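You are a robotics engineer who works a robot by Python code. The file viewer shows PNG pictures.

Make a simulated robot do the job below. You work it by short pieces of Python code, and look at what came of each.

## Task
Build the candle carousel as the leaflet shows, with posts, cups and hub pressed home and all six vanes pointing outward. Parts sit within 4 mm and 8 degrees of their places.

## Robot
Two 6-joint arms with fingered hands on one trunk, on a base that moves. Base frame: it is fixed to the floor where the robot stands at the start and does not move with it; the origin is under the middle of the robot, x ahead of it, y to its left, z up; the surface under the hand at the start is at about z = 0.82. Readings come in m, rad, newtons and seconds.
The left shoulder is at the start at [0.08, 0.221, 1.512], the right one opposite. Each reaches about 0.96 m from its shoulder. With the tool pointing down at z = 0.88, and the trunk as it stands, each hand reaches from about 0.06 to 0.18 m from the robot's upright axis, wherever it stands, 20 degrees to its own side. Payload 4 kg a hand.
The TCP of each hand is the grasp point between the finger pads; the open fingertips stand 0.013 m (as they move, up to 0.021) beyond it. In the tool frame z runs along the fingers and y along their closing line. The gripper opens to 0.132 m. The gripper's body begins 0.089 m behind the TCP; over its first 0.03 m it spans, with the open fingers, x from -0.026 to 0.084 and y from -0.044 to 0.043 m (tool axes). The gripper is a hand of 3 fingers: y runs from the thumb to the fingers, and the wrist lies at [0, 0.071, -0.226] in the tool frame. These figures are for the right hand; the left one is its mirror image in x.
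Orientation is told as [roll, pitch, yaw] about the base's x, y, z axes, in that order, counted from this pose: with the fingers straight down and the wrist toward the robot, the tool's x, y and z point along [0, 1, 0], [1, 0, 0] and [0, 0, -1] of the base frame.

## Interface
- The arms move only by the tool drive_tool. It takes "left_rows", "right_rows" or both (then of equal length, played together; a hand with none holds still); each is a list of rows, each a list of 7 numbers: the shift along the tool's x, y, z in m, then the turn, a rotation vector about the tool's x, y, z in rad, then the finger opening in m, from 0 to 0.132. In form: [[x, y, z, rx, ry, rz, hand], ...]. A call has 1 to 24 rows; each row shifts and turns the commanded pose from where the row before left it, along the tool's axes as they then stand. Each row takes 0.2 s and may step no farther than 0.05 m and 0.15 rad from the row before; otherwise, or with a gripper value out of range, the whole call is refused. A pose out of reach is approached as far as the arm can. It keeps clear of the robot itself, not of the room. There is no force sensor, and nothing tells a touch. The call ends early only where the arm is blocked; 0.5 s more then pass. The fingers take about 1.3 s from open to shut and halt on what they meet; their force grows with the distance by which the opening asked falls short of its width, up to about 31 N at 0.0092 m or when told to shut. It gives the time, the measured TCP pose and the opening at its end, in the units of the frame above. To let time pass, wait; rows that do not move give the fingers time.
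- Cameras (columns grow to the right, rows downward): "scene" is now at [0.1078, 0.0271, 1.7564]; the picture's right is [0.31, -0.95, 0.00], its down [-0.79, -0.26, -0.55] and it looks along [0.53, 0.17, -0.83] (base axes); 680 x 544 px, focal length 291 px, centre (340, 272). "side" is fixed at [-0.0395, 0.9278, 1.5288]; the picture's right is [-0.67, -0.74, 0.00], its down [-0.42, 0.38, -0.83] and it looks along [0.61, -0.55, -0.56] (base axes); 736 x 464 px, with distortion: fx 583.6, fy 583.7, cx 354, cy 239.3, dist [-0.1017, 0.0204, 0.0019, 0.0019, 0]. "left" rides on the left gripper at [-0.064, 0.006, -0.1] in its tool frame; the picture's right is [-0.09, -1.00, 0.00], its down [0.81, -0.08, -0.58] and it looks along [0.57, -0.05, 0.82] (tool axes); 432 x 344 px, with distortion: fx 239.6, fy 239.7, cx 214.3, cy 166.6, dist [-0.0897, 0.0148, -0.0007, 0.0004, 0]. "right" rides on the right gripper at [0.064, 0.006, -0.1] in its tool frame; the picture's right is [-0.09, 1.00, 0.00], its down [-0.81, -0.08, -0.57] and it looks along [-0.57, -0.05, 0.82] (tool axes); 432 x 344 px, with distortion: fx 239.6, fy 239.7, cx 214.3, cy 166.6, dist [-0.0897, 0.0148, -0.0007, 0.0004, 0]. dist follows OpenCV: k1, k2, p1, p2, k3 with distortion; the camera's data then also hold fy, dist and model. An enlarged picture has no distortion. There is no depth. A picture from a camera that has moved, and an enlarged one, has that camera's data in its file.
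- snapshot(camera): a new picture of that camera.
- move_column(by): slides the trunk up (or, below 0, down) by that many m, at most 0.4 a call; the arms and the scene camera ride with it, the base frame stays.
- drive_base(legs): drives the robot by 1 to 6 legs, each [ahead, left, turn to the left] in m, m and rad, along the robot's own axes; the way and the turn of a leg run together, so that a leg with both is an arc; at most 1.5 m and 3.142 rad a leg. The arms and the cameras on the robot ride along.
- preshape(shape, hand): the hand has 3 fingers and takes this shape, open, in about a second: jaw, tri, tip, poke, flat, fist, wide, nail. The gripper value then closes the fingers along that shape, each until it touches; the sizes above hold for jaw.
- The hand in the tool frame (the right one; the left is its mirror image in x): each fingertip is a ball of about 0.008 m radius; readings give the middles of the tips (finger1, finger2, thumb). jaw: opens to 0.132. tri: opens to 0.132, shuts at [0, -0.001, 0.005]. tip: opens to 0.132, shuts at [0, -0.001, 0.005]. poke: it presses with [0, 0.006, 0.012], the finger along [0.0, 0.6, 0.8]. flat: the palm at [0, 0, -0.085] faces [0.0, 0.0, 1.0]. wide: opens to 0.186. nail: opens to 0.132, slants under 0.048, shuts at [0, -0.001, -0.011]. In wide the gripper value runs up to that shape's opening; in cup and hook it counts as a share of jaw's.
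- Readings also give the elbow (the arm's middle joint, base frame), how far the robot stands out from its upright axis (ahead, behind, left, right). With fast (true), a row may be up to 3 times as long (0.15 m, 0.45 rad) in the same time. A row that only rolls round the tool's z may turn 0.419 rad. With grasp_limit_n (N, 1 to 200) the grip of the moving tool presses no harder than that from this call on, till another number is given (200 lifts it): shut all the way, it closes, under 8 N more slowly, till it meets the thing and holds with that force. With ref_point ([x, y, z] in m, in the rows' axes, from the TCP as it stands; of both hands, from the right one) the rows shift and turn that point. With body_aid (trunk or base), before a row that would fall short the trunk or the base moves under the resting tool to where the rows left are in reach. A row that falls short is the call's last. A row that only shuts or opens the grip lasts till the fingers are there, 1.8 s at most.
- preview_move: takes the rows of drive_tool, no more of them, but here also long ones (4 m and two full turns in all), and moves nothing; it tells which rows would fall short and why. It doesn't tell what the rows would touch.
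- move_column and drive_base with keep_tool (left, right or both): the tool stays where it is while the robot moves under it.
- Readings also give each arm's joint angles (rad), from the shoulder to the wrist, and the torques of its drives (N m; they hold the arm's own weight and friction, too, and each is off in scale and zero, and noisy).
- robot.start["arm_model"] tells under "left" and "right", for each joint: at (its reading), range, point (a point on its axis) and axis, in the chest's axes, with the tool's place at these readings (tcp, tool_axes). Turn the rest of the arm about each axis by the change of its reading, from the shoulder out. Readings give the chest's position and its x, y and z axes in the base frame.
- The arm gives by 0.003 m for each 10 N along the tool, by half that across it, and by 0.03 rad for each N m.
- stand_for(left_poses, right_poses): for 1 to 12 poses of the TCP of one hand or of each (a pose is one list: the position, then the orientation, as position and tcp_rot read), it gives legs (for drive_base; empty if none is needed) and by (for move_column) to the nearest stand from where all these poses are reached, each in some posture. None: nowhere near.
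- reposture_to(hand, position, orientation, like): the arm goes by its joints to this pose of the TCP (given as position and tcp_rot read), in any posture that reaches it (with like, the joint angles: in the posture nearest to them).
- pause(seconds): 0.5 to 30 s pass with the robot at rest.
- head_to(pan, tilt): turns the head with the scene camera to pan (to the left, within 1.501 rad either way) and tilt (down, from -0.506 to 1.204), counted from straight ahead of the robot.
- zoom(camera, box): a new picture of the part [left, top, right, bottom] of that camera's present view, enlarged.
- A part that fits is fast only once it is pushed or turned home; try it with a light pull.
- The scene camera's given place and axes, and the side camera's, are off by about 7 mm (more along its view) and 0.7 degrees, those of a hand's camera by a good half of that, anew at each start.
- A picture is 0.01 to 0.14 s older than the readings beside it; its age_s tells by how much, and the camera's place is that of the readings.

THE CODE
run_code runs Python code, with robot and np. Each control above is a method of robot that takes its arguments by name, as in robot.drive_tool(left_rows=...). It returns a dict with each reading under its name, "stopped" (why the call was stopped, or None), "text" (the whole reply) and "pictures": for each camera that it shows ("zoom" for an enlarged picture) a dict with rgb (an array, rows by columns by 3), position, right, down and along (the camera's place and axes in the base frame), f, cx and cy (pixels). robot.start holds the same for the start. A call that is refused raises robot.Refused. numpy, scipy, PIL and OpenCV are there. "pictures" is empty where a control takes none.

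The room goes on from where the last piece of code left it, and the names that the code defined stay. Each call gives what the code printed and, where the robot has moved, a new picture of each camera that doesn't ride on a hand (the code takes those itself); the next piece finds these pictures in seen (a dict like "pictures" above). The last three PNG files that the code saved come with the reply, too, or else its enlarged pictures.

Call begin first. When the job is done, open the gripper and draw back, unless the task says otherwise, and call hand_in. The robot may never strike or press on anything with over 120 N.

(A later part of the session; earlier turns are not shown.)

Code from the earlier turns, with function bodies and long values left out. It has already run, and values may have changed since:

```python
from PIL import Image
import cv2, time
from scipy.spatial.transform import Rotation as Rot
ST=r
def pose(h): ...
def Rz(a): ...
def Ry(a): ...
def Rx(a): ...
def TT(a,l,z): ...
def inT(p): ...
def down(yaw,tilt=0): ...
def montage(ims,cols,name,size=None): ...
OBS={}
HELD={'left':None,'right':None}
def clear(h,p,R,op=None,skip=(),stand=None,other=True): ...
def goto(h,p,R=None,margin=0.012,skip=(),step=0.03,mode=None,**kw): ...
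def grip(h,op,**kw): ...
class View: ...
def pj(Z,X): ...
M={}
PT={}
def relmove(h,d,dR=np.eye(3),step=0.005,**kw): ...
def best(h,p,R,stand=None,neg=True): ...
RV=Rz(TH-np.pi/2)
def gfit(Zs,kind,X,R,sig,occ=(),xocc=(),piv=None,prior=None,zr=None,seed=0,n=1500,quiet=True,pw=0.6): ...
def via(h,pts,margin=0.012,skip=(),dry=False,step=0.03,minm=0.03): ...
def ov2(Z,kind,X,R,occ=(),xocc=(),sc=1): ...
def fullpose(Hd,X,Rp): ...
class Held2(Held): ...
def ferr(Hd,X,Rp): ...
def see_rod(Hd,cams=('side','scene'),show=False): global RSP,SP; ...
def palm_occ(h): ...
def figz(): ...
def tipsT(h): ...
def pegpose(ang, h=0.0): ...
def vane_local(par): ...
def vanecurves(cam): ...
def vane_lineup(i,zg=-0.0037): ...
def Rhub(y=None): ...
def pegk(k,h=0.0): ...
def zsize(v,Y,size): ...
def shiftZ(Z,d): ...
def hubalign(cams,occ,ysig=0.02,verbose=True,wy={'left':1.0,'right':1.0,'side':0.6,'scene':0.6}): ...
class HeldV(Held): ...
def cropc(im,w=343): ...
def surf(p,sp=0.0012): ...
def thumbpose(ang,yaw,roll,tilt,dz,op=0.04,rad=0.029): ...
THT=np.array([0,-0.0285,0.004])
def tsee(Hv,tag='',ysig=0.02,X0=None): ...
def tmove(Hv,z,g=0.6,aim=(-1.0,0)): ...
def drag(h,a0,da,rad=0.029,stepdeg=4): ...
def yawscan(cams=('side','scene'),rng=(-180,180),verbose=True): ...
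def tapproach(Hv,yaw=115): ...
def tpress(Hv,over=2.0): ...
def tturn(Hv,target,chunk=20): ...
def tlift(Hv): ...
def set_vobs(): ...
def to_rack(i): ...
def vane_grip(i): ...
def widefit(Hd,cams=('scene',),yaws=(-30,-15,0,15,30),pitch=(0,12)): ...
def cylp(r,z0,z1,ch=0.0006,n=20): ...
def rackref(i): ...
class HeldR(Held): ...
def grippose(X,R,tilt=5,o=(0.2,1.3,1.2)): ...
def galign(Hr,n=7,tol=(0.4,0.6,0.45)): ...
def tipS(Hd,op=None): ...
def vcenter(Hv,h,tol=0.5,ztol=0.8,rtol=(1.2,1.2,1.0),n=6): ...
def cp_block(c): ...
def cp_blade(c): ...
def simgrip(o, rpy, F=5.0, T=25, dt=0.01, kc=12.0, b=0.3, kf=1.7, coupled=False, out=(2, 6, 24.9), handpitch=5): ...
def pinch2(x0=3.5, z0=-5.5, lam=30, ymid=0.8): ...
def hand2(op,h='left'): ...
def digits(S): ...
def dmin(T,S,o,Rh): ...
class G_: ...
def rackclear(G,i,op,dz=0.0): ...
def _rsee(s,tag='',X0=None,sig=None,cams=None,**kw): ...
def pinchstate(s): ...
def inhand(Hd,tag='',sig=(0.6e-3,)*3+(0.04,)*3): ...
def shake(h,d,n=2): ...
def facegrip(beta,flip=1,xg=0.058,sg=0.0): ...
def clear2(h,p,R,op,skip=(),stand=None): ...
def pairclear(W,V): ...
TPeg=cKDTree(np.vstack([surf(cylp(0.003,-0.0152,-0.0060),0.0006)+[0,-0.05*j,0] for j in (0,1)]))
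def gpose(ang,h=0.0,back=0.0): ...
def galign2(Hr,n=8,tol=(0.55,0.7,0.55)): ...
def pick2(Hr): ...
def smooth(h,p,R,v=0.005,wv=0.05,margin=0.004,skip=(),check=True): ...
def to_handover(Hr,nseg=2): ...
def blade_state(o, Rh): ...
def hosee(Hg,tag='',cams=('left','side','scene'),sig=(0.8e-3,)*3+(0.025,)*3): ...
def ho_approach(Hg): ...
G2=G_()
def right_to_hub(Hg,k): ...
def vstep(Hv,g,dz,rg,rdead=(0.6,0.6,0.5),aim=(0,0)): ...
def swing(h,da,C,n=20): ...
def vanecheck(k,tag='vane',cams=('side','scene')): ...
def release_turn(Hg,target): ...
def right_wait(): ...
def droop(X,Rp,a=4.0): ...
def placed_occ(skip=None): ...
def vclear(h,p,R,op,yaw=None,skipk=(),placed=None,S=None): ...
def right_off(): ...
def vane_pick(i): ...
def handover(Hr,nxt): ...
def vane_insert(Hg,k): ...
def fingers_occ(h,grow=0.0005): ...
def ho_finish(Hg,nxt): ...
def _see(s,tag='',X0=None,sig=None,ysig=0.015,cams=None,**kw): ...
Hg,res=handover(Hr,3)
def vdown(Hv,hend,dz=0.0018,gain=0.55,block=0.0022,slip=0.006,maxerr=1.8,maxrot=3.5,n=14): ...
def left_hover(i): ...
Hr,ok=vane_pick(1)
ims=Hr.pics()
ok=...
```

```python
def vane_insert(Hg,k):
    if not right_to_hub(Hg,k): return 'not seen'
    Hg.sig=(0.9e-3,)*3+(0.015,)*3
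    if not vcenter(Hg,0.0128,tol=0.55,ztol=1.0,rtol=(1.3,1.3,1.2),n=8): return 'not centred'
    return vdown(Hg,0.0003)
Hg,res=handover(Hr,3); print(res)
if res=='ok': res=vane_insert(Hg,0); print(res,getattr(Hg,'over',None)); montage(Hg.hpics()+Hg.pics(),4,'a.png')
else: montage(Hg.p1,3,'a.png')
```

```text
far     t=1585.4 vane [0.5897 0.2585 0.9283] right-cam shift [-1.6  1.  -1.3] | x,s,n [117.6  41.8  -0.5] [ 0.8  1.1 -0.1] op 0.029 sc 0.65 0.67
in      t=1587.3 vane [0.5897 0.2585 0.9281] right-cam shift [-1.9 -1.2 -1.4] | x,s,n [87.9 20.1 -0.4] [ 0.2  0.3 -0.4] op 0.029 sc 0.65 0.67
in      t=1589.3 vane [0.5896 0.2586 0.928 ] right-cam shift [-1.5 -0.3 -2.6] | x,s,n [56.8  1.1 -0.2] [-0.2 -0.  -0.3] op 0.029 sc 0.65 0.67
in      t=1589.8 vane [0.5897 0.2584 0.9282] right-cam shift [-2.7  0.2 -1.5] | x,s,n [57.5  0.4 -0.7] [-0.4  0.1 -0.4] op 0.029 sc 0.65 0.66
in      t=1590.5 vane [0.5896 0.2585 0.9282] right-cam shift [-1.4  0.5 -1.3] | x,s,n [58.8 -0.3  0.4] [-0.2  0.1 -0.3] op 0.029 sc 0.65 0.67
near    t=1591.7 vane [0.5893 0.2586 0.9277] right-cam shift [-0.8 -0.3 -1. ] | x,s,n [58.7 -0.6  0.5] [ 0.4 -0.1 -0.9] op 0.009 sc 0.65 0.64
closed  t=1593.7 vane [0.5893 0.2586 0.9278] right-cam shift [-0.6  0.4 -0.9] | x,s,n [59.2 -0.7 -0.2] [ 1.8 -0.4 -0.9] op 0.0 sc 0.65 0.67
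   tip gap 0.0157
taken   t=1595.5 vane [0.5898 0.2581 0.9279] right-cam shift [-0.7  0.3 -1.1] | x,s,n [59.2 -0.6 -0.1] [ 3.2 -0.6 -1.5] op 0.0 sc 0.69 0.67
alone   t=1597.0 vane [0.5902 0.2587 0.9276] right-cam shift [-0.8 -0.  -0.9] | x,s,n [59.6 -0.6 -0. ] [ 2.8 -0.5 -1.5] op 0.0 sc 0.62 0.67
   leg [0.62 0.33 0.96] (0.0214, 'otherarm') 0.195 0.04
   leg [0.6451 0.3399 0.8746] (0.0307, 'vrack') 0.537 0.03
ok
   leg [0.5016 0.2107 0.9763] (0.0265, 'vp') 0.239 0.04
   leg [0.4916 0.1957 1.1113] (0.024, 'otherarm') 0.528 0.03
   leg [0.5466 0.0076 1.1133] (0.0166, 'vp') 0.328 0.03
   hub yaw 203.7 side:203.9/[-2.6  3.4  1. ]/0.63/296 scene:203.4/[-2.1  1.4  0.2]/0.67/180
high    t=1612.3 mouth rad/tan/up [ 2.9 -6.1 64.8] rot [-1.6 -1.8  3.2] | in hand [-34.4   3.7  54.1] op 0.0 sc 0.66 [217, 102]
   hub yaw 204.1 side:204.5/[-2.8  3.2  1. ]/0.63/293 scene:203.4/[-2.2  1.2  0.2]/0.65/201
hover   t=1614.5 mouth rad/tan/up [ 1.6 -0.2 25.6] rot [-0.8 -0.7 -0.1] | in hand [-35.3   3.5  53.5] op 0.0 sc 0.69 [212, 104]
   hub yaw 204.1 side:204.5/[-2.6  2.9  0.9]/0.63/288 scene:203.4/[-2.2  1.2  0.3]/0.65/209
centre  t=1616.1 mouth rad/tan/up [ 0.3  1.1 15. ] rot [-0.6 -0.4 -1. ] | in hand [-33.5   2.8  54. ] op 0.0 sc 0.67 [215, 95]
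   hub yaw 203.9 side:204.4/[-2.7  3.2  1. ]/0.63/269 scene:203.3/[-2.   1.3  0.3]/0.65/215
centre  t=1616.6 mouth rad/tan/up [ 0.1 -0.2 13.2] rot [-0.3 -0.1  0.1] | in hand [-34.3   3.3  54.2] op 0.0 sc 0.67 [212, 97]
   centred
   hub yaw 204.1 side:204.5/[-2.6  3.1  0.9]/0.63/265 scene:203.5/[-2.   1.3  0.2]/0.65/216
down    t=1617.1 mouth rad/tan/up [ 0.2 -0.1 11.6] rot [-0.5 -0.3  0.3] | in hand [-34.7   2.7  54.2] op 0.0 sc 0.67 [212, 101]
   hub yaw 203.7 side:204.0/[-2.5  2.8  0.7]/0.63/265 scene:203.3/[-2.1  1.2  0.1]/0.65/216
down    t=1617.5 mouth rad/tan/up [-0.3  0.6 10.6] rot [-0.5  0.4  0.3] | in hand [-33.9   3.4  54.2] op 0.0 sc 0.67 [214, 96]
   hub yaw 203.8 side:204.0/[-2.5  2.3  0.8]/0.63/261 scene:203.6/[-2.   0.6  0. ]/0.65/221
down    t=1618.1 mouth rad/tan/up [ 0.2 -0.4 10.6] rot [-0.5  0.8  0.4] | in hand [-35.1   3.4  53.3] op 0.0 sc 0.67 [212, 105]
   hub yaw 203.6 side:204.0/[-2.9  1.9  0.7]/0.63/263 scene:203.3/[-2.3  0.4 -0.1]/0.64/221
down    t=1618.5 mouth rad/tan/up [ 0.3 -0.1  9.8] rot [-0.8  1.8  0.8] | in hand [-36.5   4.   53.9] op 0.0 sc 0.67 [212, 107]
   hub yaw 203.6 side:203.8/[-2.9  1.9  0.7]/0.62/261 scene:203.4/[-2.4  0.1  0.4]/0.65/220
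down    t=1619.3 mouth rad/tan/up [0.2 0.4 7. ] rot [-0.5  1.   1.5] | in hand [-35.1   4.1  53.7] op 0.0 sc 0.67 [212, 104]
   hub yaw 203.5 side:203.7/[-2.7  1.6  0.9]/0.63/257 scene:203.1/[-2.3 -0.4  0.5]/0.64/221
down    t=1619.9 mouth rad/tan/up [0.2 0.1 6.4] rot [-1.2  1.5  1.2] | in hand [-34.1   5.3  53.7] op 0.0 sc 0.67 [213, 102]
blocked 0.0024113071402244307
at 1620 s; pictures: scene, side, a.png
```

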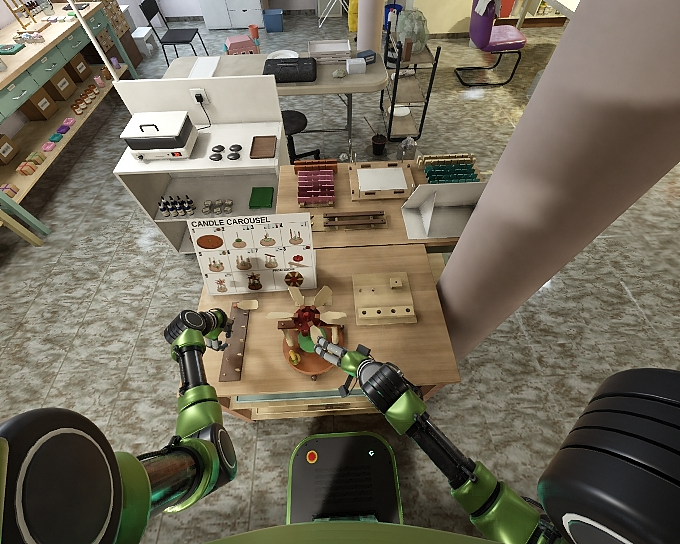

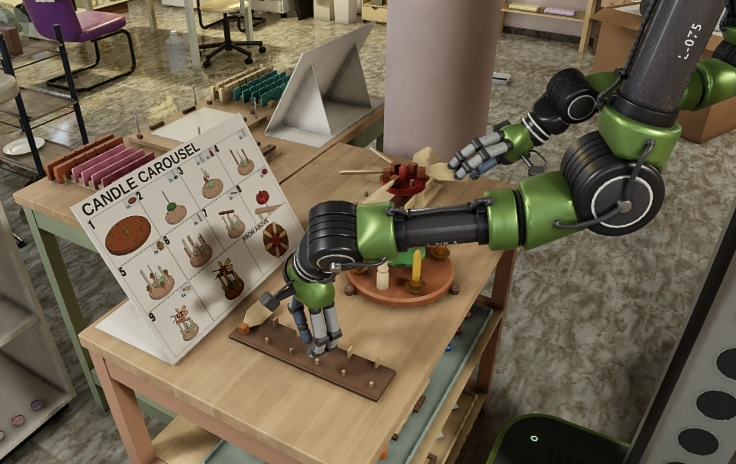

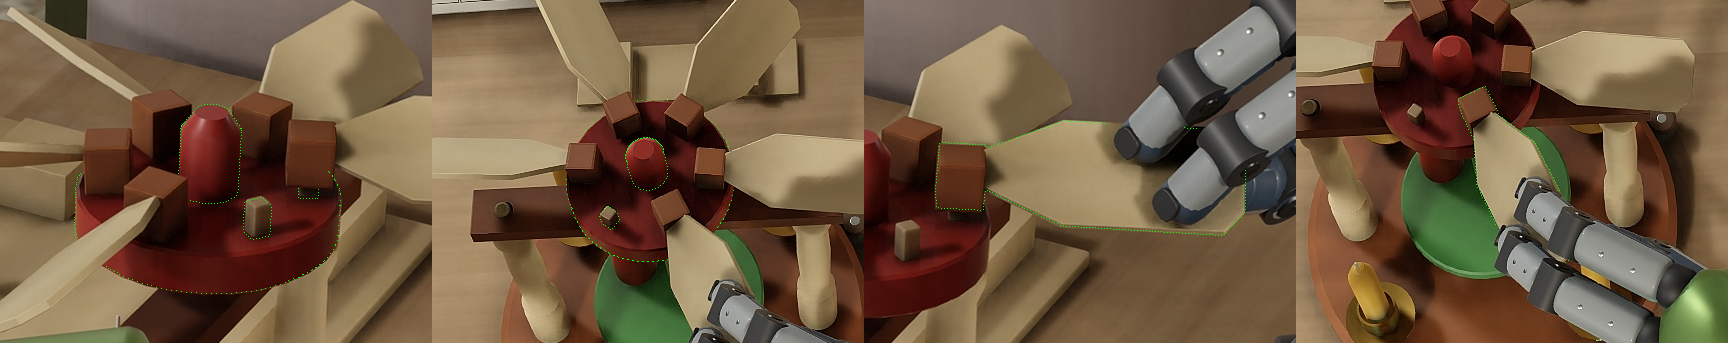

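```python
Rp=pegk(0)[1]; relmove('right',Rp@[0,0.0009,0],step=0.001); Hg.see('ease'); print(vdown(Hg,0.0003,dz=0.0015,block=0.003),Hg.over)
montage(Hg.hpics()+Hg.pics(),4,'a.png')
```

```text
hub yaw 203.6 side:203.7/[-2.4  1.2  0.6]/0.63/256 scene:203.5/[-2.4 -0.3  0.6]/0.64/221
ease    t=1620.5 mouth rad/tan/up [0.1 0.1 6.2] rot [-1.5  1.1  1.4] | in hand [-34.1   4.9  54. ] op 0.0 sc 0.67 [213, 102]
   hub yaw 204.2 side:204.5/[-2.5  1.6  0.5]/0.63/251 scene:203.7/[-2.4  0.2  0.7]/0.65/222
down    t=1621.0 mouth rad/tan/up [0.1 0.1 5.1] rot [-1.4  0.9  0.1] | in hand [-34.7   5.7  53.1] op 0.0 sc 0.67 [212, 102]
   hub yaw 204.4 side:204.5/[-2.4  1.4  0.4]/0.62/251 scene:204.3/[-2.6  0.2  0.7]/0.65/222
down    t=1621.4 mouth rad/tan/up [0.  0.  4.4] rot [-0.7  1.5 -0. ] | in hand [-34.7   6.   54.1] op 0.0 sc 0.67 [212, 101]
   hub yaw 204.6 side:204.8/[-2.5  1.6  0.5]/0.63/238 scene:204.3/[-2.4  0.4  0.6]/0.65/223
down    t=1621.9 mouth rad/tan/up [ 0.1 -0.3  2.3] rot [-0.2  0.5 -0.4] | in hand [-35.    5.   53.8] op 0.0 sc 0.68 [212, 103]
   hub yaw 204.7 side:204.9/[-2.4  1.7  0.5]/0.63/237 scene:204.4/[-2.3  0.4  0.6]/0.65/222
down    t=1622.4 mouth rad/tan/up [-0.  -0.   1.3] rot [-0.1  1.  -0.3] | in hand [-34.9   4.7  54.8] op 0.0 sc 0.68 [212, 103]
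   hub yaw 205.0 side:205.0/[-2.6  1.4  0.8]/0.63/229 scene:205.0/[-2.3 -0.4  0.9]/0.64/225
down    t=1623.0 mouth rad/tan/up [-0.   0.3  1. ] rot [-0.3  2.2 -0.8] | in hand [-36.5   6.4  52.1] op 0.0 sc 0.66 [212, 106]
   hub yaw 205.2 side:205.5/[-2.8  1.6  0.9]/0.63/235 scene:204.8/[-2.4 -0.3  0.4]/0.64/225
down    t=1623.4 mouth rad/tan/up [0.2 0.7 1.1] rot [-0.4  2.  -0.4] | in hand [-36.2   8.4  52.6] op 0.0 sc 0.68 [210, 105]
there 0.0030137659972881443
at 1623 s; pictures: scene, side, a.png
```

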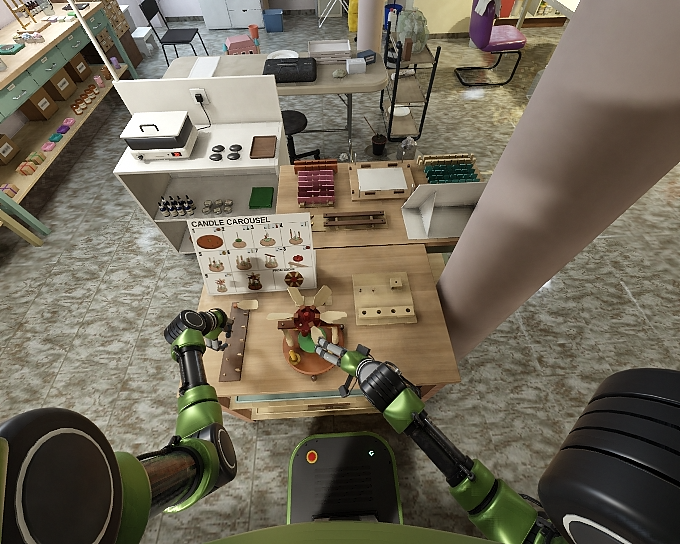

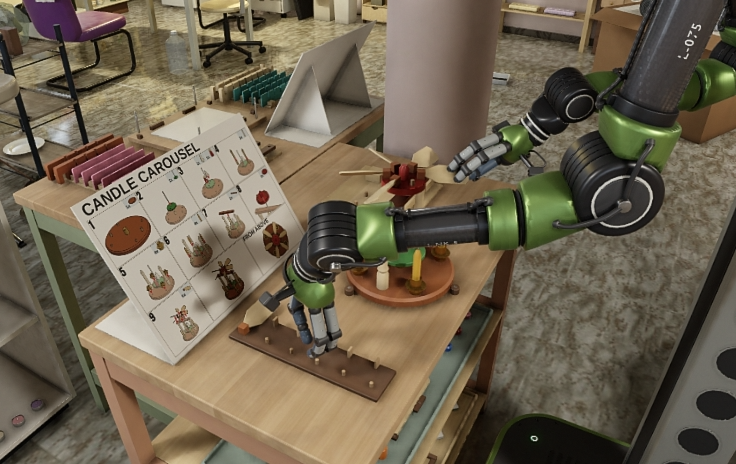

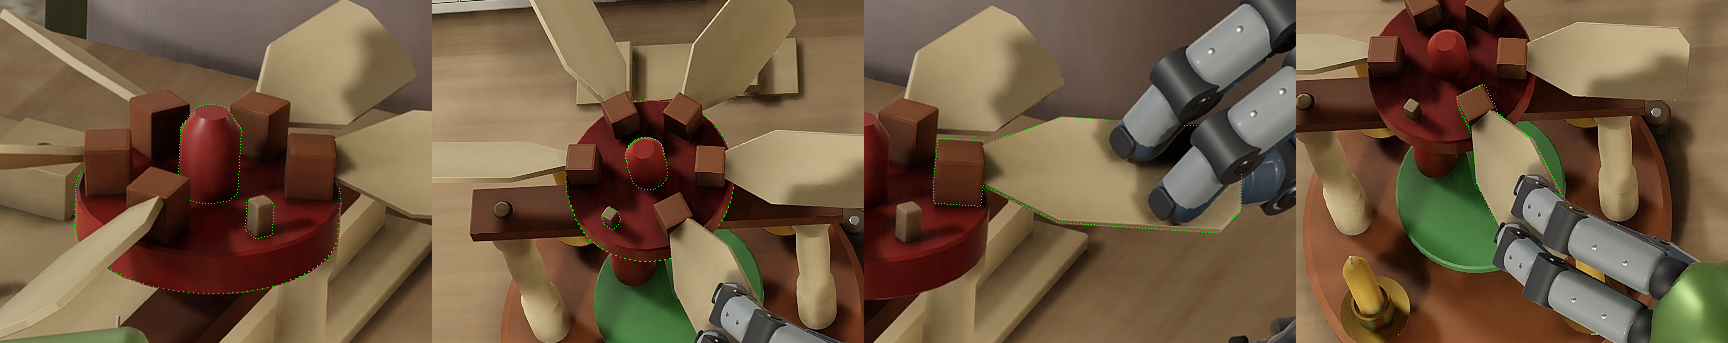

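```python
relmove('right',[0,0,0.0015],step=0.001)
release_turn(Hg,264); right_off(); right_wait(); yawscan(rng=(-20,20)); ims=[]
for k in (0,1,2,3,4): vanecheck(k); ims+=vanecheck.p[1:]
montage(ims+vanecheck.p[:1],3,'a.png')
```

```text
yawscan t=1625.8 205.1776213082937 score 1.02 2nd 0.53
   yawscan t=1630.6 228.08881065414687 score 0.96 2nd 0.49
   yawscan t=1635.4 263.0 score 0.95 2nd 0.51
   off clear 3.9
   leg [ 0.6173 -0.1243  1.1122] (0.0333, 'vp') 0.324 0.06
   leg [ 0.5542 -0.1065  1.1222] (0.0516, 'vp') 0.241 0.05
   leg [ 0.5014 -0.058   1.1206] (0.0522, 'vp') 0.194 0.21
   leg [0.452 0.07  1.035] (0.0266, 'vp') 0.194 0.04
   leg [0.5056 0.1625 0.946 ] (0.026, 'vp') 0.533 0.03
   yawscan t=1647.8 263.0 score 0.98 2nd 0.47
   hub yaw 263.6 side:264.2/[-2.4  2.6  0.7]/0.60/204 scene:263.0/[-2.3  1.3  0.5]/0.67/226
vane k=0 at 263.6 mouth [-0.3  0.1  0.3] rot [ 1.5  4.1 -0.7] sc 0.68
   hub yaw 263.5 side:264.2/[-2.4  2.8  0.8]/0.61/203 scene:262.9/[-2.3  1.3  0.5]/0.66/229
vane k=1 at 323.5 mouth [-0.  -0.4  0.1] rot [ 0.3  4.5 -0.3] sc 0.65
   hub yaw 263.5 side:264.2/[-2.5  2.9  0.7]/0.61/203 scene:262.9/[-2.3  1.3  0.6]/0.66/229
vane k=2 at 23.5 mouth [-0.5  0.3  0.7] rot [2.8 4.3 0.1] sc 0.67
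   hub yaw 263.5 side:264.2/[-2.5  2.9  0.8]/0.61/202 scene:262.9/[-2.4  1.3  0.6]/0.67/229
vane k=3 at 83.5 mouth [-0.2  0.2  1. ] rot [1.  2.9 0.1] sc 0.63
   hub yaw 263.6 side:264.3/[-2.6  3.1  0.9]/0.61/202 scene:263.0/[-2.4  1.3  0.7]/0.67/229
vane k=4 at 143.6 mouth [0.2 0.3 1.4] rot [ 2.9  2.4 -0.9] sc 0.68
at 1648 s; pictures: scene, side, a.png
```

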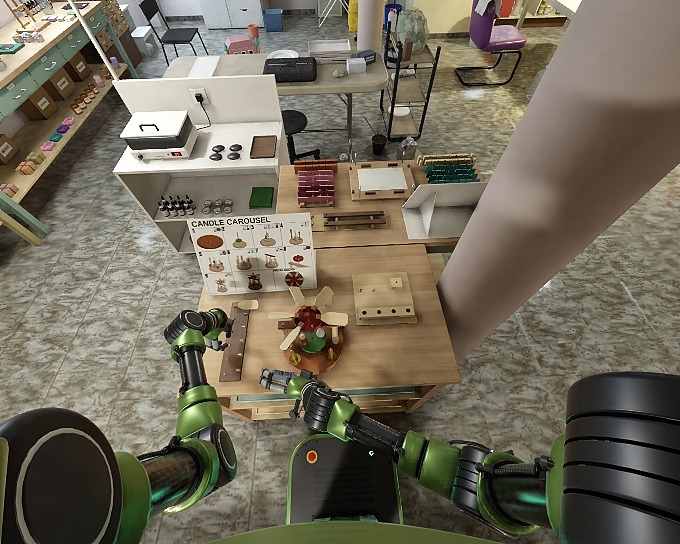

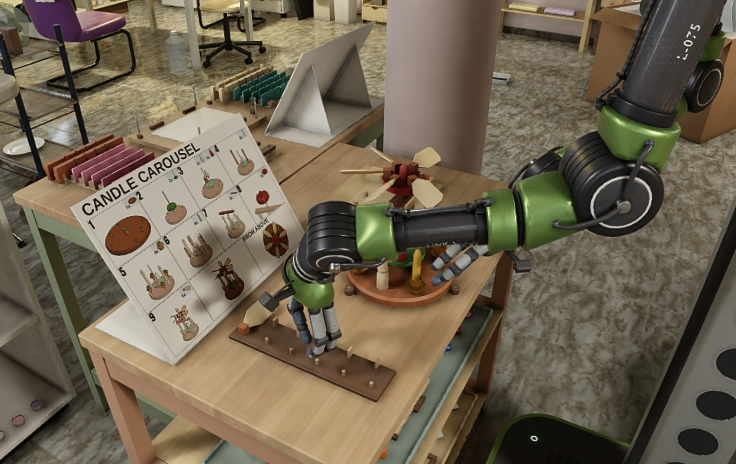

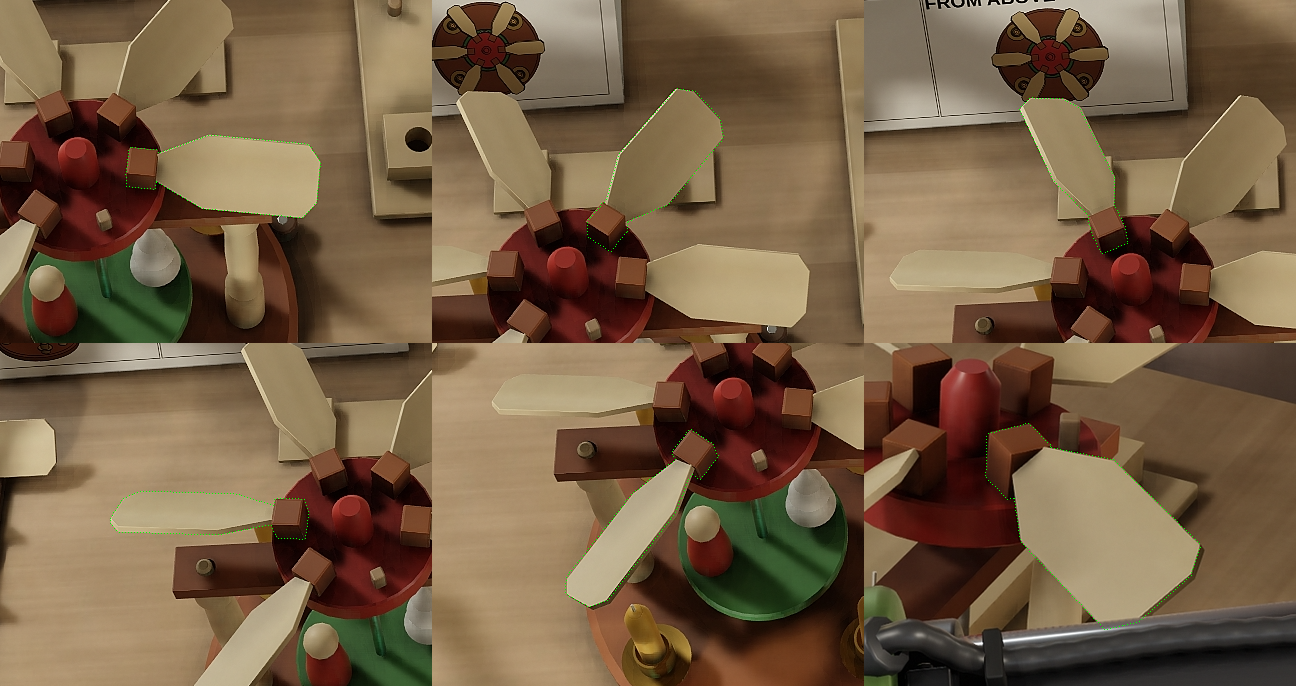

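```python
left_hover(0); Hr,ok=vane_pick(0); print(ok); ims=Hr.pics()
if ok: ok=to_handover(Hr,3); print(ok,inT(Hr.X))
montage(ims[:2]+Hr.pics(),4,'a.png')
```

```text
leg [0.6466 0.3395 0.8958] (0.0386, 'vrack') 0.803 0.03
   leg [0.7949 0.3399 0.8946] (0.0314, 'v0#f') 0.803 0.05
   leg [0.7949 0.3399 0.8746] (0.0135, 'v0#f') 0.705 0.05
code150:44: RuntimeWarning: divide by zero encountered in scalar divide
  gfit.score=S[k[0]]/sum(len(i[1]) for i in items); gfit.n=[len(i[1]) for i in items]
    left:[ 0.8 -0.5 -0.1]/-inf/[] side:[-0.1 -0.2  0.1]/0.70/[89] scene:[0.8 1.1 0.3]/0.57/[40]
over    t=1651.6 mouth [-0.4  0.  -0.5] rot [ 0.2 -0.5  0. ] | pinch [ 3.  -0.7 25.2] [-0.  -0.1 -0.4] op 0.0174 sc 0.66
    left:[ 0.1 -0.6  0.1]/0.15/[4] side:[-0.1 -0.2  0.1]/0.70/[89] scene:[0.8 1.  0.3]/0.59/[40]
align   t=1653.3 mouth [-0.   0.2 -0.7] rot [ 0.3 -0.4 -0. ] | pinch [2.6 0.3 2.1] [ 0.  -0.1 -0.4] op 0.0174 sc 0.68
code150:44: RuntimeWarning: invalid value encountered in scalar divide
  gfit.score=S[k[0]]/sum(len(i[1]) for i in items); gfit.n=[len(i[1]) for i in items]
    left:[0. 0. 0.]/nan/[] side:[-0.  -0.1  0. ]/0.70/[89] scene:[0.7 1.  0.3]/0.60/[40]
align   t=1653.9 mouth [-0.5 -0.2 -1.2] rot [ 0.4 -0.8  0.1] | pinch [ 2.7  1.  -2.7] [ 0.1 -0.4 -0.4] op 0.0174 sc 0.67
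    left:[0. 0. 0.]/nan/[] side:[-0.  -0.1  0.2]/0.70/[88] scene:[0.8 1.  0.3]/0.59/[40]
align   t=1654.6 mouth [ 0.1 -0.5 -0.2] rot [ 0.4 -0.4  0. ] | pinch [ 2.6  0.1 -5. ] [ 0.2 -0.  -0.4] op 0.0174 sc 0.68
    left:[0. 0. 0.]/nan/[] side:[-0.  -0.2  0.1]/0.70/[89] scene:[0.9 1.  0.3]/0.60/[40]
align   t=1655.0 mouth [ 0.9  0.8 -0.2] rot [ 0.3 -0.2 -0.1] | pinch [ 1.4 -0.1 -4.3] [ 0.   0.1 -0.6] op 0.0174 sc 0.66
    left:[0. 0. 0.]/nan/[] side:[-0.1 -0.2  0.1]/0.70/[89] scene:[0.8 1.  0.2]/0.60/[40]
align   t=1655.4 mouth [ 0.4 -0.1  0. ] rot [ 0.4 -0.1 -0.1] | pinch [ 1.8 -0.9 -5.9] [ 0.2  0.3 -0.5] op 0.0174 sc 0.68
    left:[0. 0. 0.]/nan/[] side:[-0.1 -0.1  0.1]/0.70/[88] scene:[0.7 1.  0.3]/0.60/[40]
align   t=1656.2 mouth [-0.1 -0.1 -0.7] rot [ 0.4 -0.4 -0.1] | pinch [ 0.5  0.4 -4.8] [ 0.1 -0.1 -0.4] op 0.0174 sc 0.68
    left:[0. 0. 0.]/nan/[] side:[-0.1 -0.2  0.1]/0.70/[88] scene:[0.8 1.1 0.3]/0.60/[40]
align   t=1656.8 mouth [-0.  -0.1 -0.7] rot [ 0.4 -0.4 -0. ] | pinch [ 1.1 -0.  -4.4] [ 0.1 -0.1 -0.4] op 0.0174 sc 0.68
    left:[0. 0. 0.]/nan/[] side:[-0.  -0.2  0.2]/0.70/[89] scene:[0.8 1.  0.3]/0.60/[40]
align   t=1657.1 mouth [-0.  -0.  -0.7] rot [ 0.5 -0.4  0. ] | pinch [ 1.3 -0.1 -4.5] [ 0.2 -0.2 -0.4] op 0.0174 sc 0.68
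closed  t=1659.7 pinch [ 1.4  0.2 -4.7] roll/pitch/yaw [ 2.5 -0.2  2. ] op 0.0084 sc 0.65
lift    t=1660.9 pinch [ 1.4  0.3 -4.5] roll/pitch/yaw [2.1 1.  2.4] op 0.0085 sc 0.65
      risen 6.2
lift    t=1662.4 pinch [ 1.2  0.4 -4.2] roll/pitch/yaw [2.6 1.5 2.6] op 0.0085 sc 0.65
      risen 12.6
True
carry   t=1664.4 pinch [ 1.2  0.4 -4.2] roll/pitch/yaw [3.  2.  2.4] op 0.0085 sc 0.66
carry   t=1668.8 pinch [ 2.   1.2 -4.1] roll/pitch/yaw [ 3.7  2.8 12.9] op 0.0049 sc 0.35
False [0.7233 0.3104 0.8992]
at 1669 s; pictures: scene, side, a.png
```

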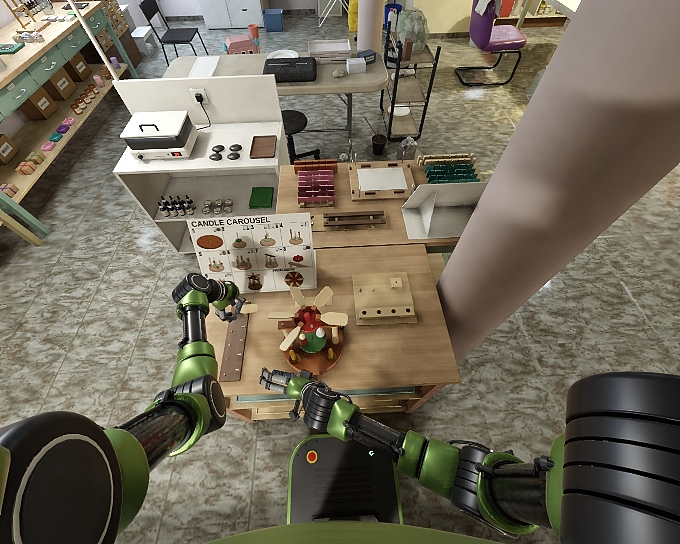

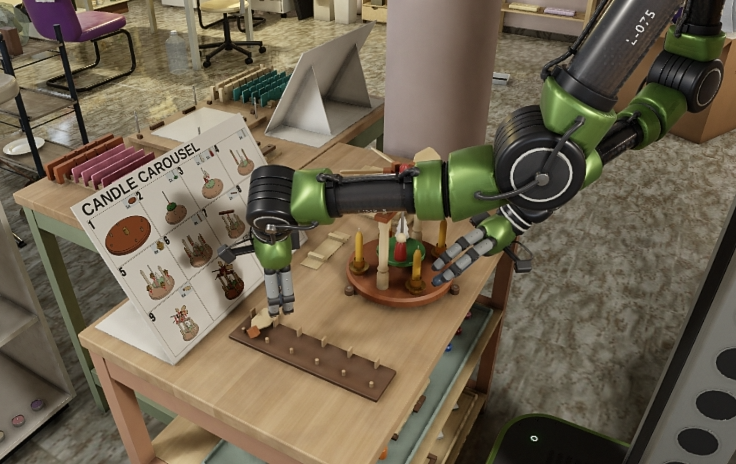

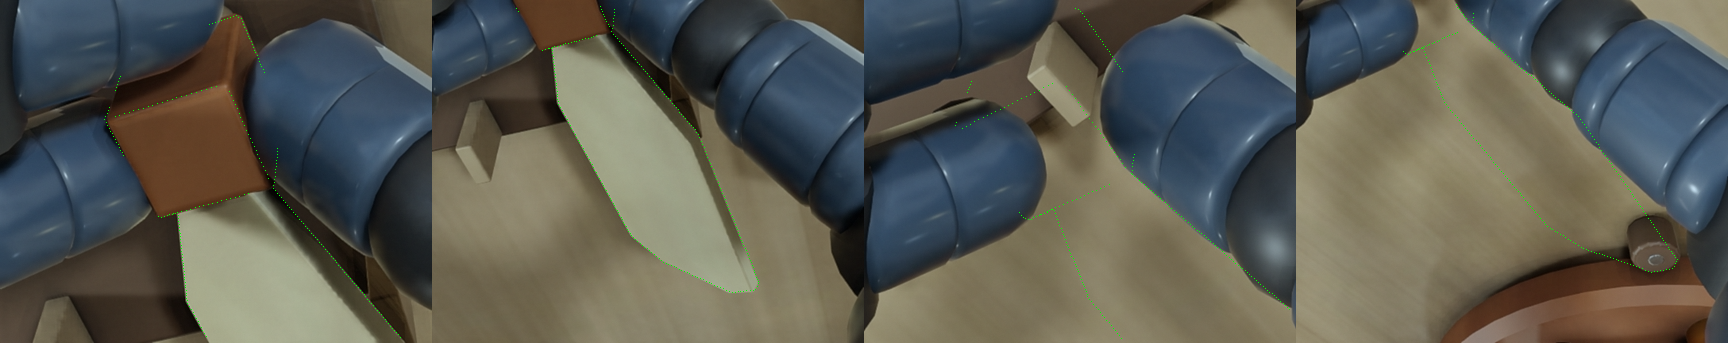

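```python
HELD['left']=None; grip('left',0.03,grasp_limit_n=200)
goto('left',TT(0.72,0.345,0.92),down(170,5),mode='l')
Xc=PT['v0']+RV@[0.03,-0.01,-0.01]
montage([cropc(zsize(View(c),Xc,0.08)['rgb']) for c in ('side','scene','left')],3,'a.png')
```

```text
at 1671 s; pictures: scene, side, a.png
```

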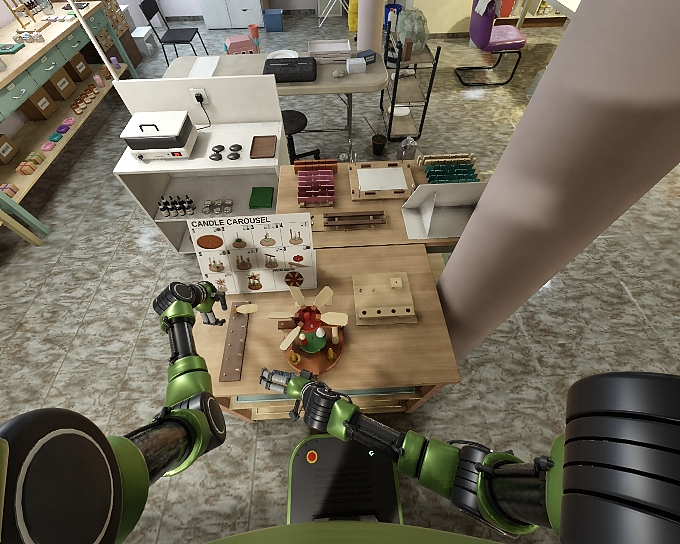

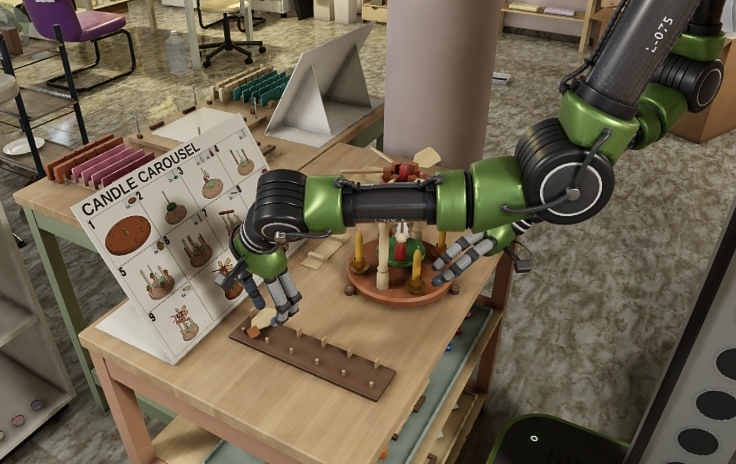

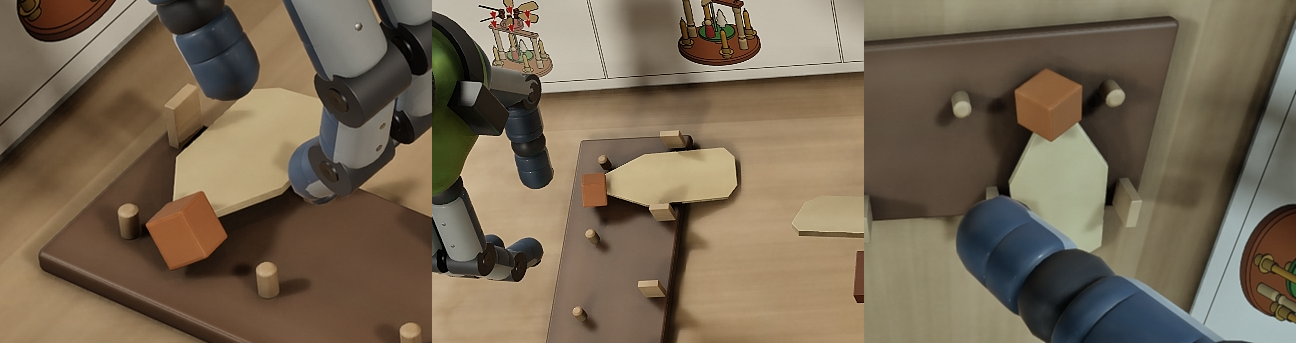

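```python
goto('left',TT(0.775,0.36,0.915),down(170,5),mode='l')
fo=fingers_occ('left'); po=palm_occ('left'); Xg=PT['v0']+RV@[0.0,-0.022,-0.005]; Zs=[]
for c in ('left','side','scene'):
    v=View(c); Zs+=[zsize(v,Xg+RV@[0.035,0,0],0.065)]+([zsize(v,Xg,0.028)] if c=='left' else [])
out=[]
for roll in (-35,-20,-50,145,160,130):
    for pit in (0,10):
        R=RV@Ry(np.radians(pit))@Rx(np.radians(roll)); X,R=gfit(Zs,'vane',Xg-R@[0,0,-0.0076],R,(3e-3,3e-3,2e-3,0.12,0.08,0.08),occ=fo,xocc=po,piv=(0,0,-0.0076),n=700); out.append((gfit.score,roll,X,R))
out.sort(key=lambda o:-o[0]); print([(round(o[0],2),o[1]) for o in out])
X,R=gfit(Zs,'vane',*out[0][2:],(1e-3,)*3+(0.03,)*3,occ=fo,xocc=po,piv=(0,0,-0.0076)); Xv0,Rv0=X,R
print(RV.T@(X-PT['v0'])*1000,Rot.from_matrix(RV.T@R).as_euler('xyz',degrees=True),gfit.score,'lowest block',(M['vane'][0]@R.T+X)[:,2].min(),'blade',(M['vane'][1]@R.T+X)[:,2].round(4))
montage([cropc(ov2(Z,'vane',X,R,fo,po)) for Z in Zs],4,'a.png')
```

```text
[(np.float64(0.64), -35), (np.float64(0.64), -35), (np.float64(0.64), -50), (np.float64(0.64), -20), (np.float64(0.64), -20), (np.float64(0.63), -50), (np.float64(0.57), 145), (np.float64(0.56), 145), (np.float64(0.56), 160), (np.float64(0.56), 160), (np.float64(0.56), 130), (np.float64(0.48), 130)]
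[ -0.0648 -18.7224   2.533 ] [-30.9525  14.1645  10.6319] 0.6425085445731741 lowest block 0.8298776295293125 blade [0.8433 0.8414 0.8428 0.8408 0.838  0.8361 0.8365 0.8346 0.8264 0.8244 0.8249 0.823  0.8245 0.8226 0.8237 0.8218]
at 1672 s; pictures: scene, side, a.png
```

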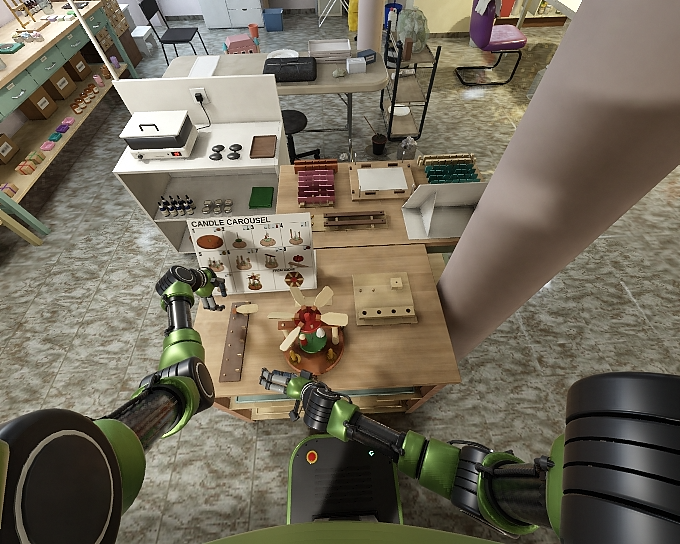

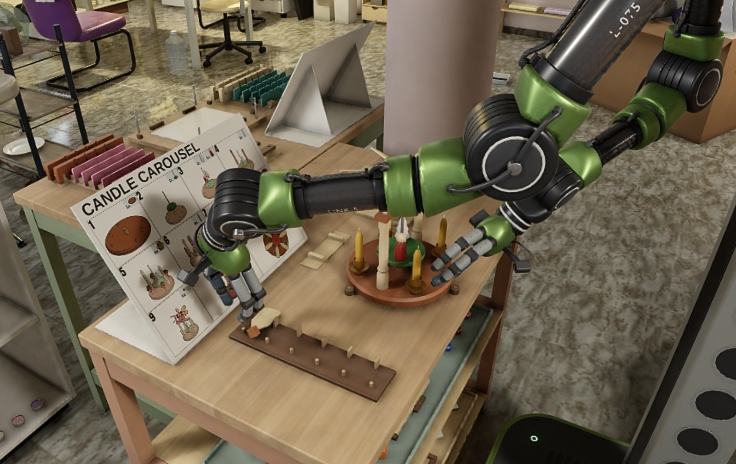

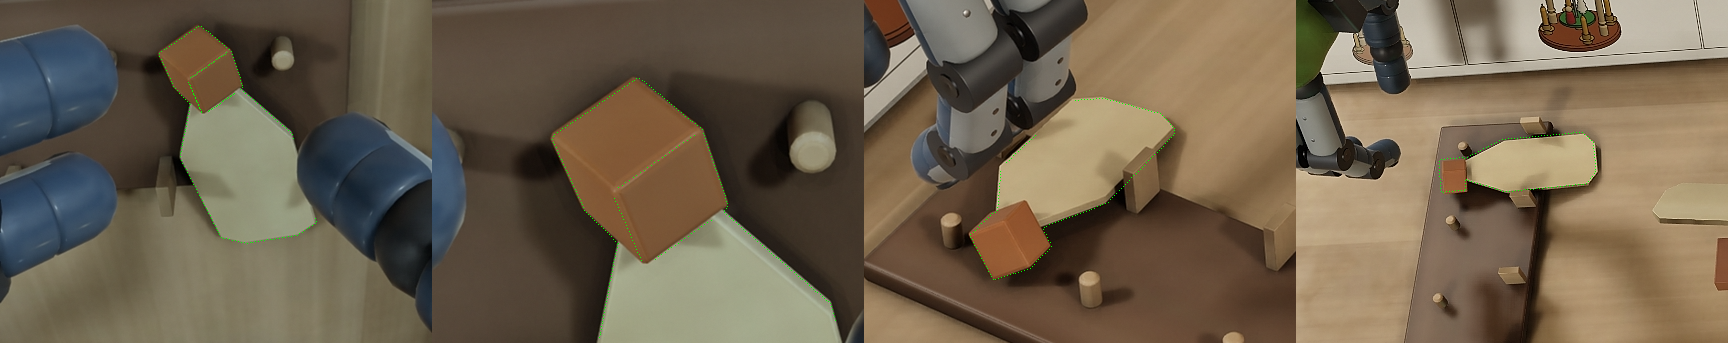

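```python
def lying(tag='',sig=(1.5e-3,)*3+(0.08,0.05,0.05),starts=None,cams=('left','side','scene')):
    global Xv0,Rv0
    fo=fingers_occ('left'); po=palm_occ('left'); Zs=[]; C=Xv0+Rv0@[0,0,-0.0076]
    for c in cams:
        v=View(c); Zs+=[zsize(v,C+Rv0@[0.035,0,0],0.062)]+([zsize(v,C,0.028)] if c=='left' else [])
    out=[]
    for dR in (starts or [np.eye(3)]):
        R=Rv0@dR; X,R=gfit(Zs,'vane',C-R@[0,0,-0.0076],R,sig,occ=fo,xocc=po,piv=(0,0,-0.0076),n=1000); out.append((gfit.score,X,R))
    s,X,R=max(out,key=lambda o:o[0]); X,R=gfit(Zs,'vane',X,R,(0.8e-3,)*3+(0.025,)*3,occ=fo,xocc=po,piv=(0,0,-0.0076),n=800); Xv0,Rv0=X,R; t,Rm=pose('left'); tb=t+Rm@np.array(ST['left_fingertips'][2])
    print(f'{tag:7s} top',(RV.T@(X-PT['v0'])*1000).round(1),'rpy',Rot.from_matrix(RV.T@R).as_euler('xyz',degrees=True).round(1),'sc %.2f'%gfit.score,'| thumb centre',(RV.T@(tb-PT['v0'])*1000).round(1))
    lying.p=[cropc(ov2(Z,'vane',X,R,fo,po)) for Z in Zs]
def rthumb(c,yaw=175):
    R=down(yaw,5)@Rx(np.radians(-10)); return PT['v0']+RV@(np.array(c)/1000)-R@THT,R
B=(M['vane'][0]@Rv0.T+Xv0-PT['v0'])@RV*1000; print('centre',B.mean(0).round(1),'top',B[np.argsort(-B[:,2])[[0,3]]].round(1))
grip('left',0.04,grasp_limit_n=200); cc=B.mean(0); c1=[cc[0]-1,cc[1]-1.5,B[:,2].max()+10.5+5]; p,R=rthumb(c1); print(clear('left',p,R),best('left',p,R)[0], clear('left',*rthumb([cc[0]-14,cc[1],10.5])))
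via('left',[(p+[0,0,0.015],R),(p,R)],margin=0.006,step=0.012); lying('above'); montage(lying.p,4,'a.png')
```

```text
centre [ -0.9 -22.9  -3.8] top [[ -4.5 -25.3   7.4]
 [  8.1 -22.9   4.2]]
[(0.0288, 'vrack'), (0.0388, 'table'), (0.0765, 'leaf3')] 0.4516121546064409 [(0.0164, 'vrack'), (0.0264, 'table'), (0.0689, 'leaf2')]
   leg [0.74   0.3416 0.8917] (0.0438, 'vrack') 0.426 0.04
   leg [0.74   0.3416 0.8767] (0.0288, 'vrack') 0.426 0.04
above   top [ -0.4 -18.6   2. ] rpy [-31.9  14.2  11.2] sc 0.66 | thumb centre [ -1.2 -25.3  18.7]
at 1675 s; pictures: scene, side, a.png
```

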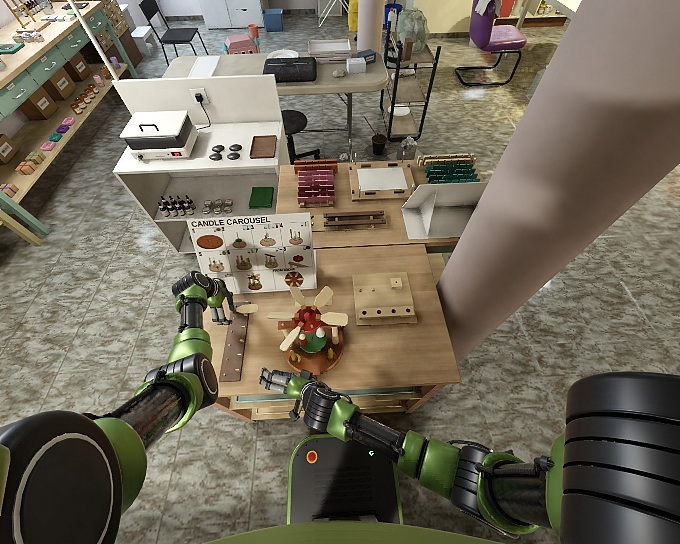

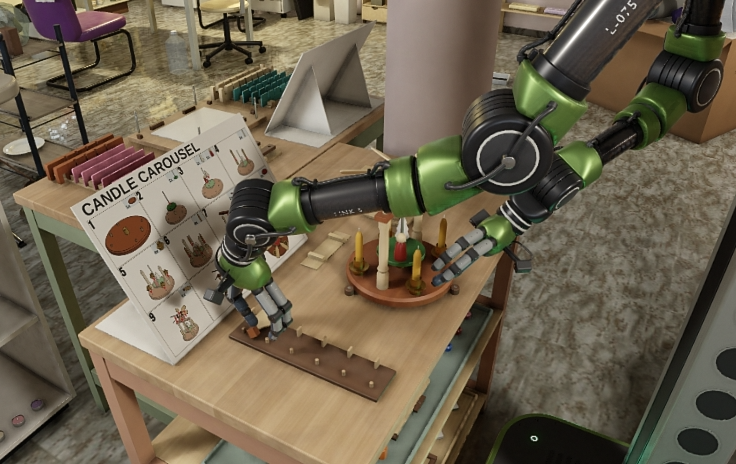

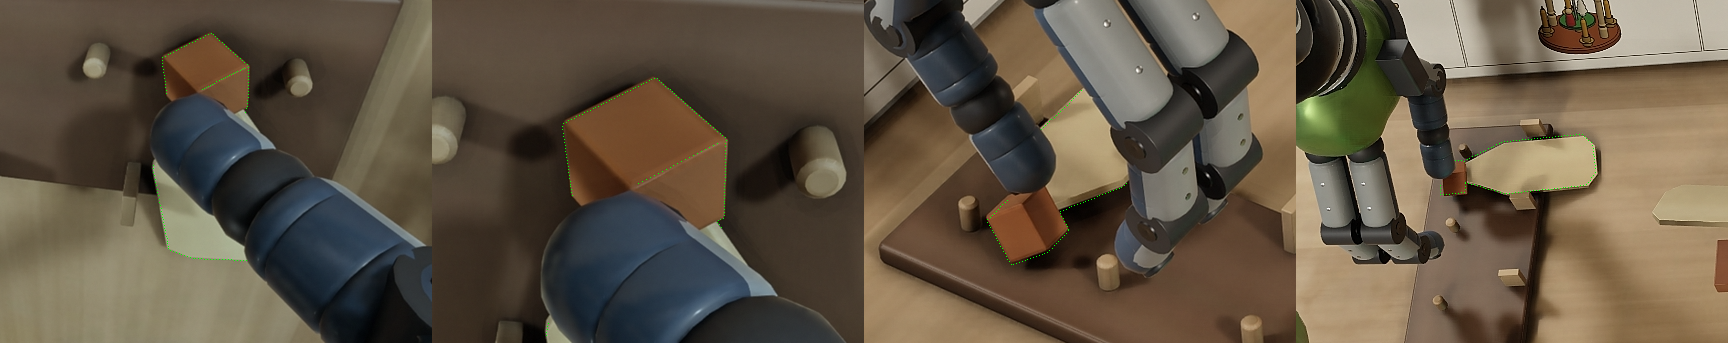

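```python
t,Rm=pose('left'); print(inT(t-p)*1000,ST['left_fingertips'])
for i in range(5):
    relmove('left',RV@np.array([0,-0.0008,-0.002]),step=0.001); lying('press',starts=[np.eye(3),Rx(np.radians(12))@Ry(np.radians(-3))])
    rpy=Rot.from_matrix(RV.T@Rv0).as_euler('xyz',degrees=True)
    if abs(rpy[0])<6 or gfit.score<0.5: break
montage(lying.p,4,'a.png')
```

```text
[-1.2223 -0.1032 -3.7764] [[-0.0121, 0.0275, 0.0051], [0.0121, 0.0287, 0.0048], [0.0006, -0.0289, 0.0043]]
press   top [ -0.2 -19.1   2.6] rpy [-31.4  14.   11. ] sc 0.66 | thumb centre [ -2.  -26.   17.9]
press   top [ -0.2 -20.1   2. ] rpy [-26.3  11.8  12. ] sc 0.67 | thumb centre [ -1.8 -24.9  15.7]
press   top [ -0.7 -23.2   2.1] rpy [-17.1   8.8  13.3] sc 0.67 | thumb centre [ -1.6 -27.1  14.7]
press   top [ -1.6 -26.4   1.2] rpy [-7.1  4.1 14.3] sc 0.66 | thumb centre [ -2.2 -27.5  11.7]
press   top [ -1.9 -28.5   0.1] rpy [-0.   0.5 14.3] sc 0.66 | thumb centre [ -1.8 -27.9   9.7]
at 1679 s; pictures: scene, side, a.png
```

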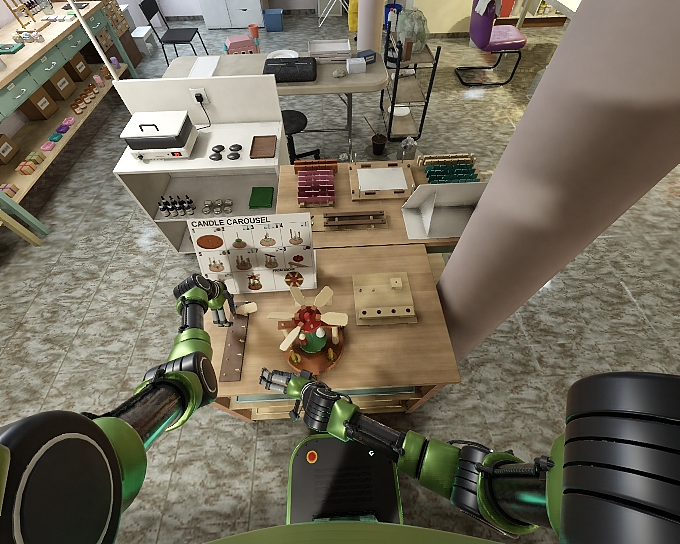

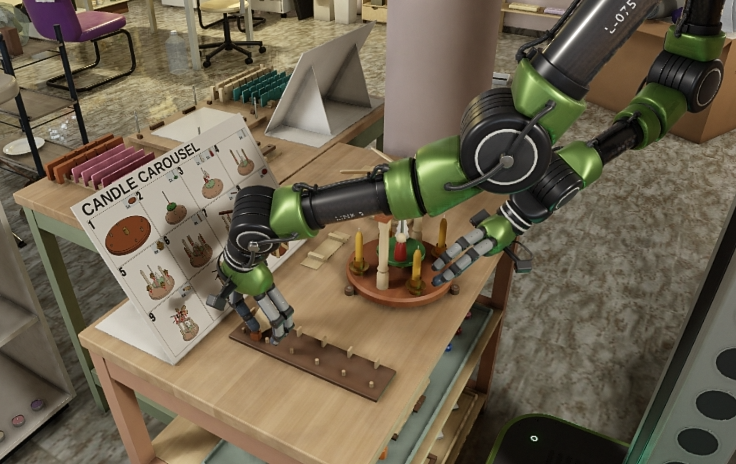

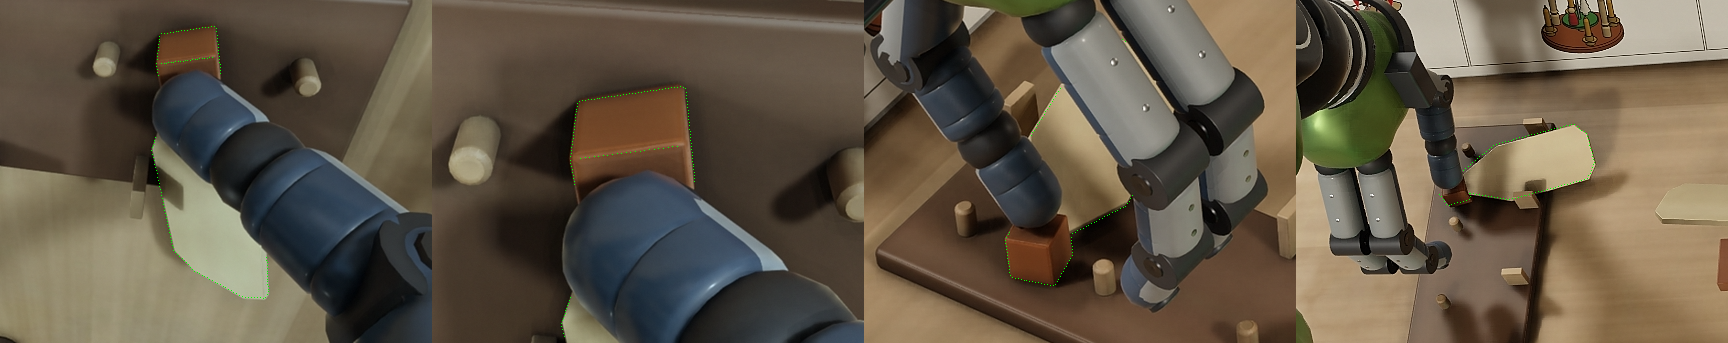

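```python
print(OBS['vrack'])
G2=G_(); G2.o,G2.Rh=pinch2(1.0,-5.6,3); PTG=np.array([1.0,0,-5.6])
for x in (-6,-9,-12,-14):
    o=[]
    for y in (-28,-25,-22):
        X=PT['v0']+RV@[x/1000,y/1000,0]; p,R=fullpose(G2,X,RV@Rz(np.radians(12))); S=np.vstack([hand2(0.016),hand2(0.0105),hand2(0.005)]); W=S[:,:3]@R.T+p
        o.append((y,round(float((TPeg.query((W-PT['v0'])@RV)[0]-S[:,3]).min()*1000),1)))
    print(x,o)
v=View('left'); Z=zsize(v,PT['v0']+RV@[-0.015,-0.025,-0.015],0.045); im=Z['rgb'].copy()
for x in (-0.015,-0.02,-0.025):
    for y in np.linspace(-0.06,0.02,30): u=pj(Z,PT['v0']+RV@[x,y,-0.0152])[0]; cv2.circle(im,(int(u[0]),int(u[1])),1,(0,255,0),-1)
Image.fromarray(im).save('a.png')
```

```text
('b', array([0.522, 0.284, 0.82 ]), array([0.811, 0.356, 0.83 ]))
-6 [(-28, -4.8), (-25, -2.5), (-22, -3.4)]
-9 [(-28, -3.1), (-25, -1.0), (-22, -0.7)]
-12 [(-28, -0.9), (-25, 0.9), (-22, 1.9)]
-14 [(-28, 0.9), (-25, 2.4), (-22, 3.6)]
at 1679 s; pictures: a.png
```

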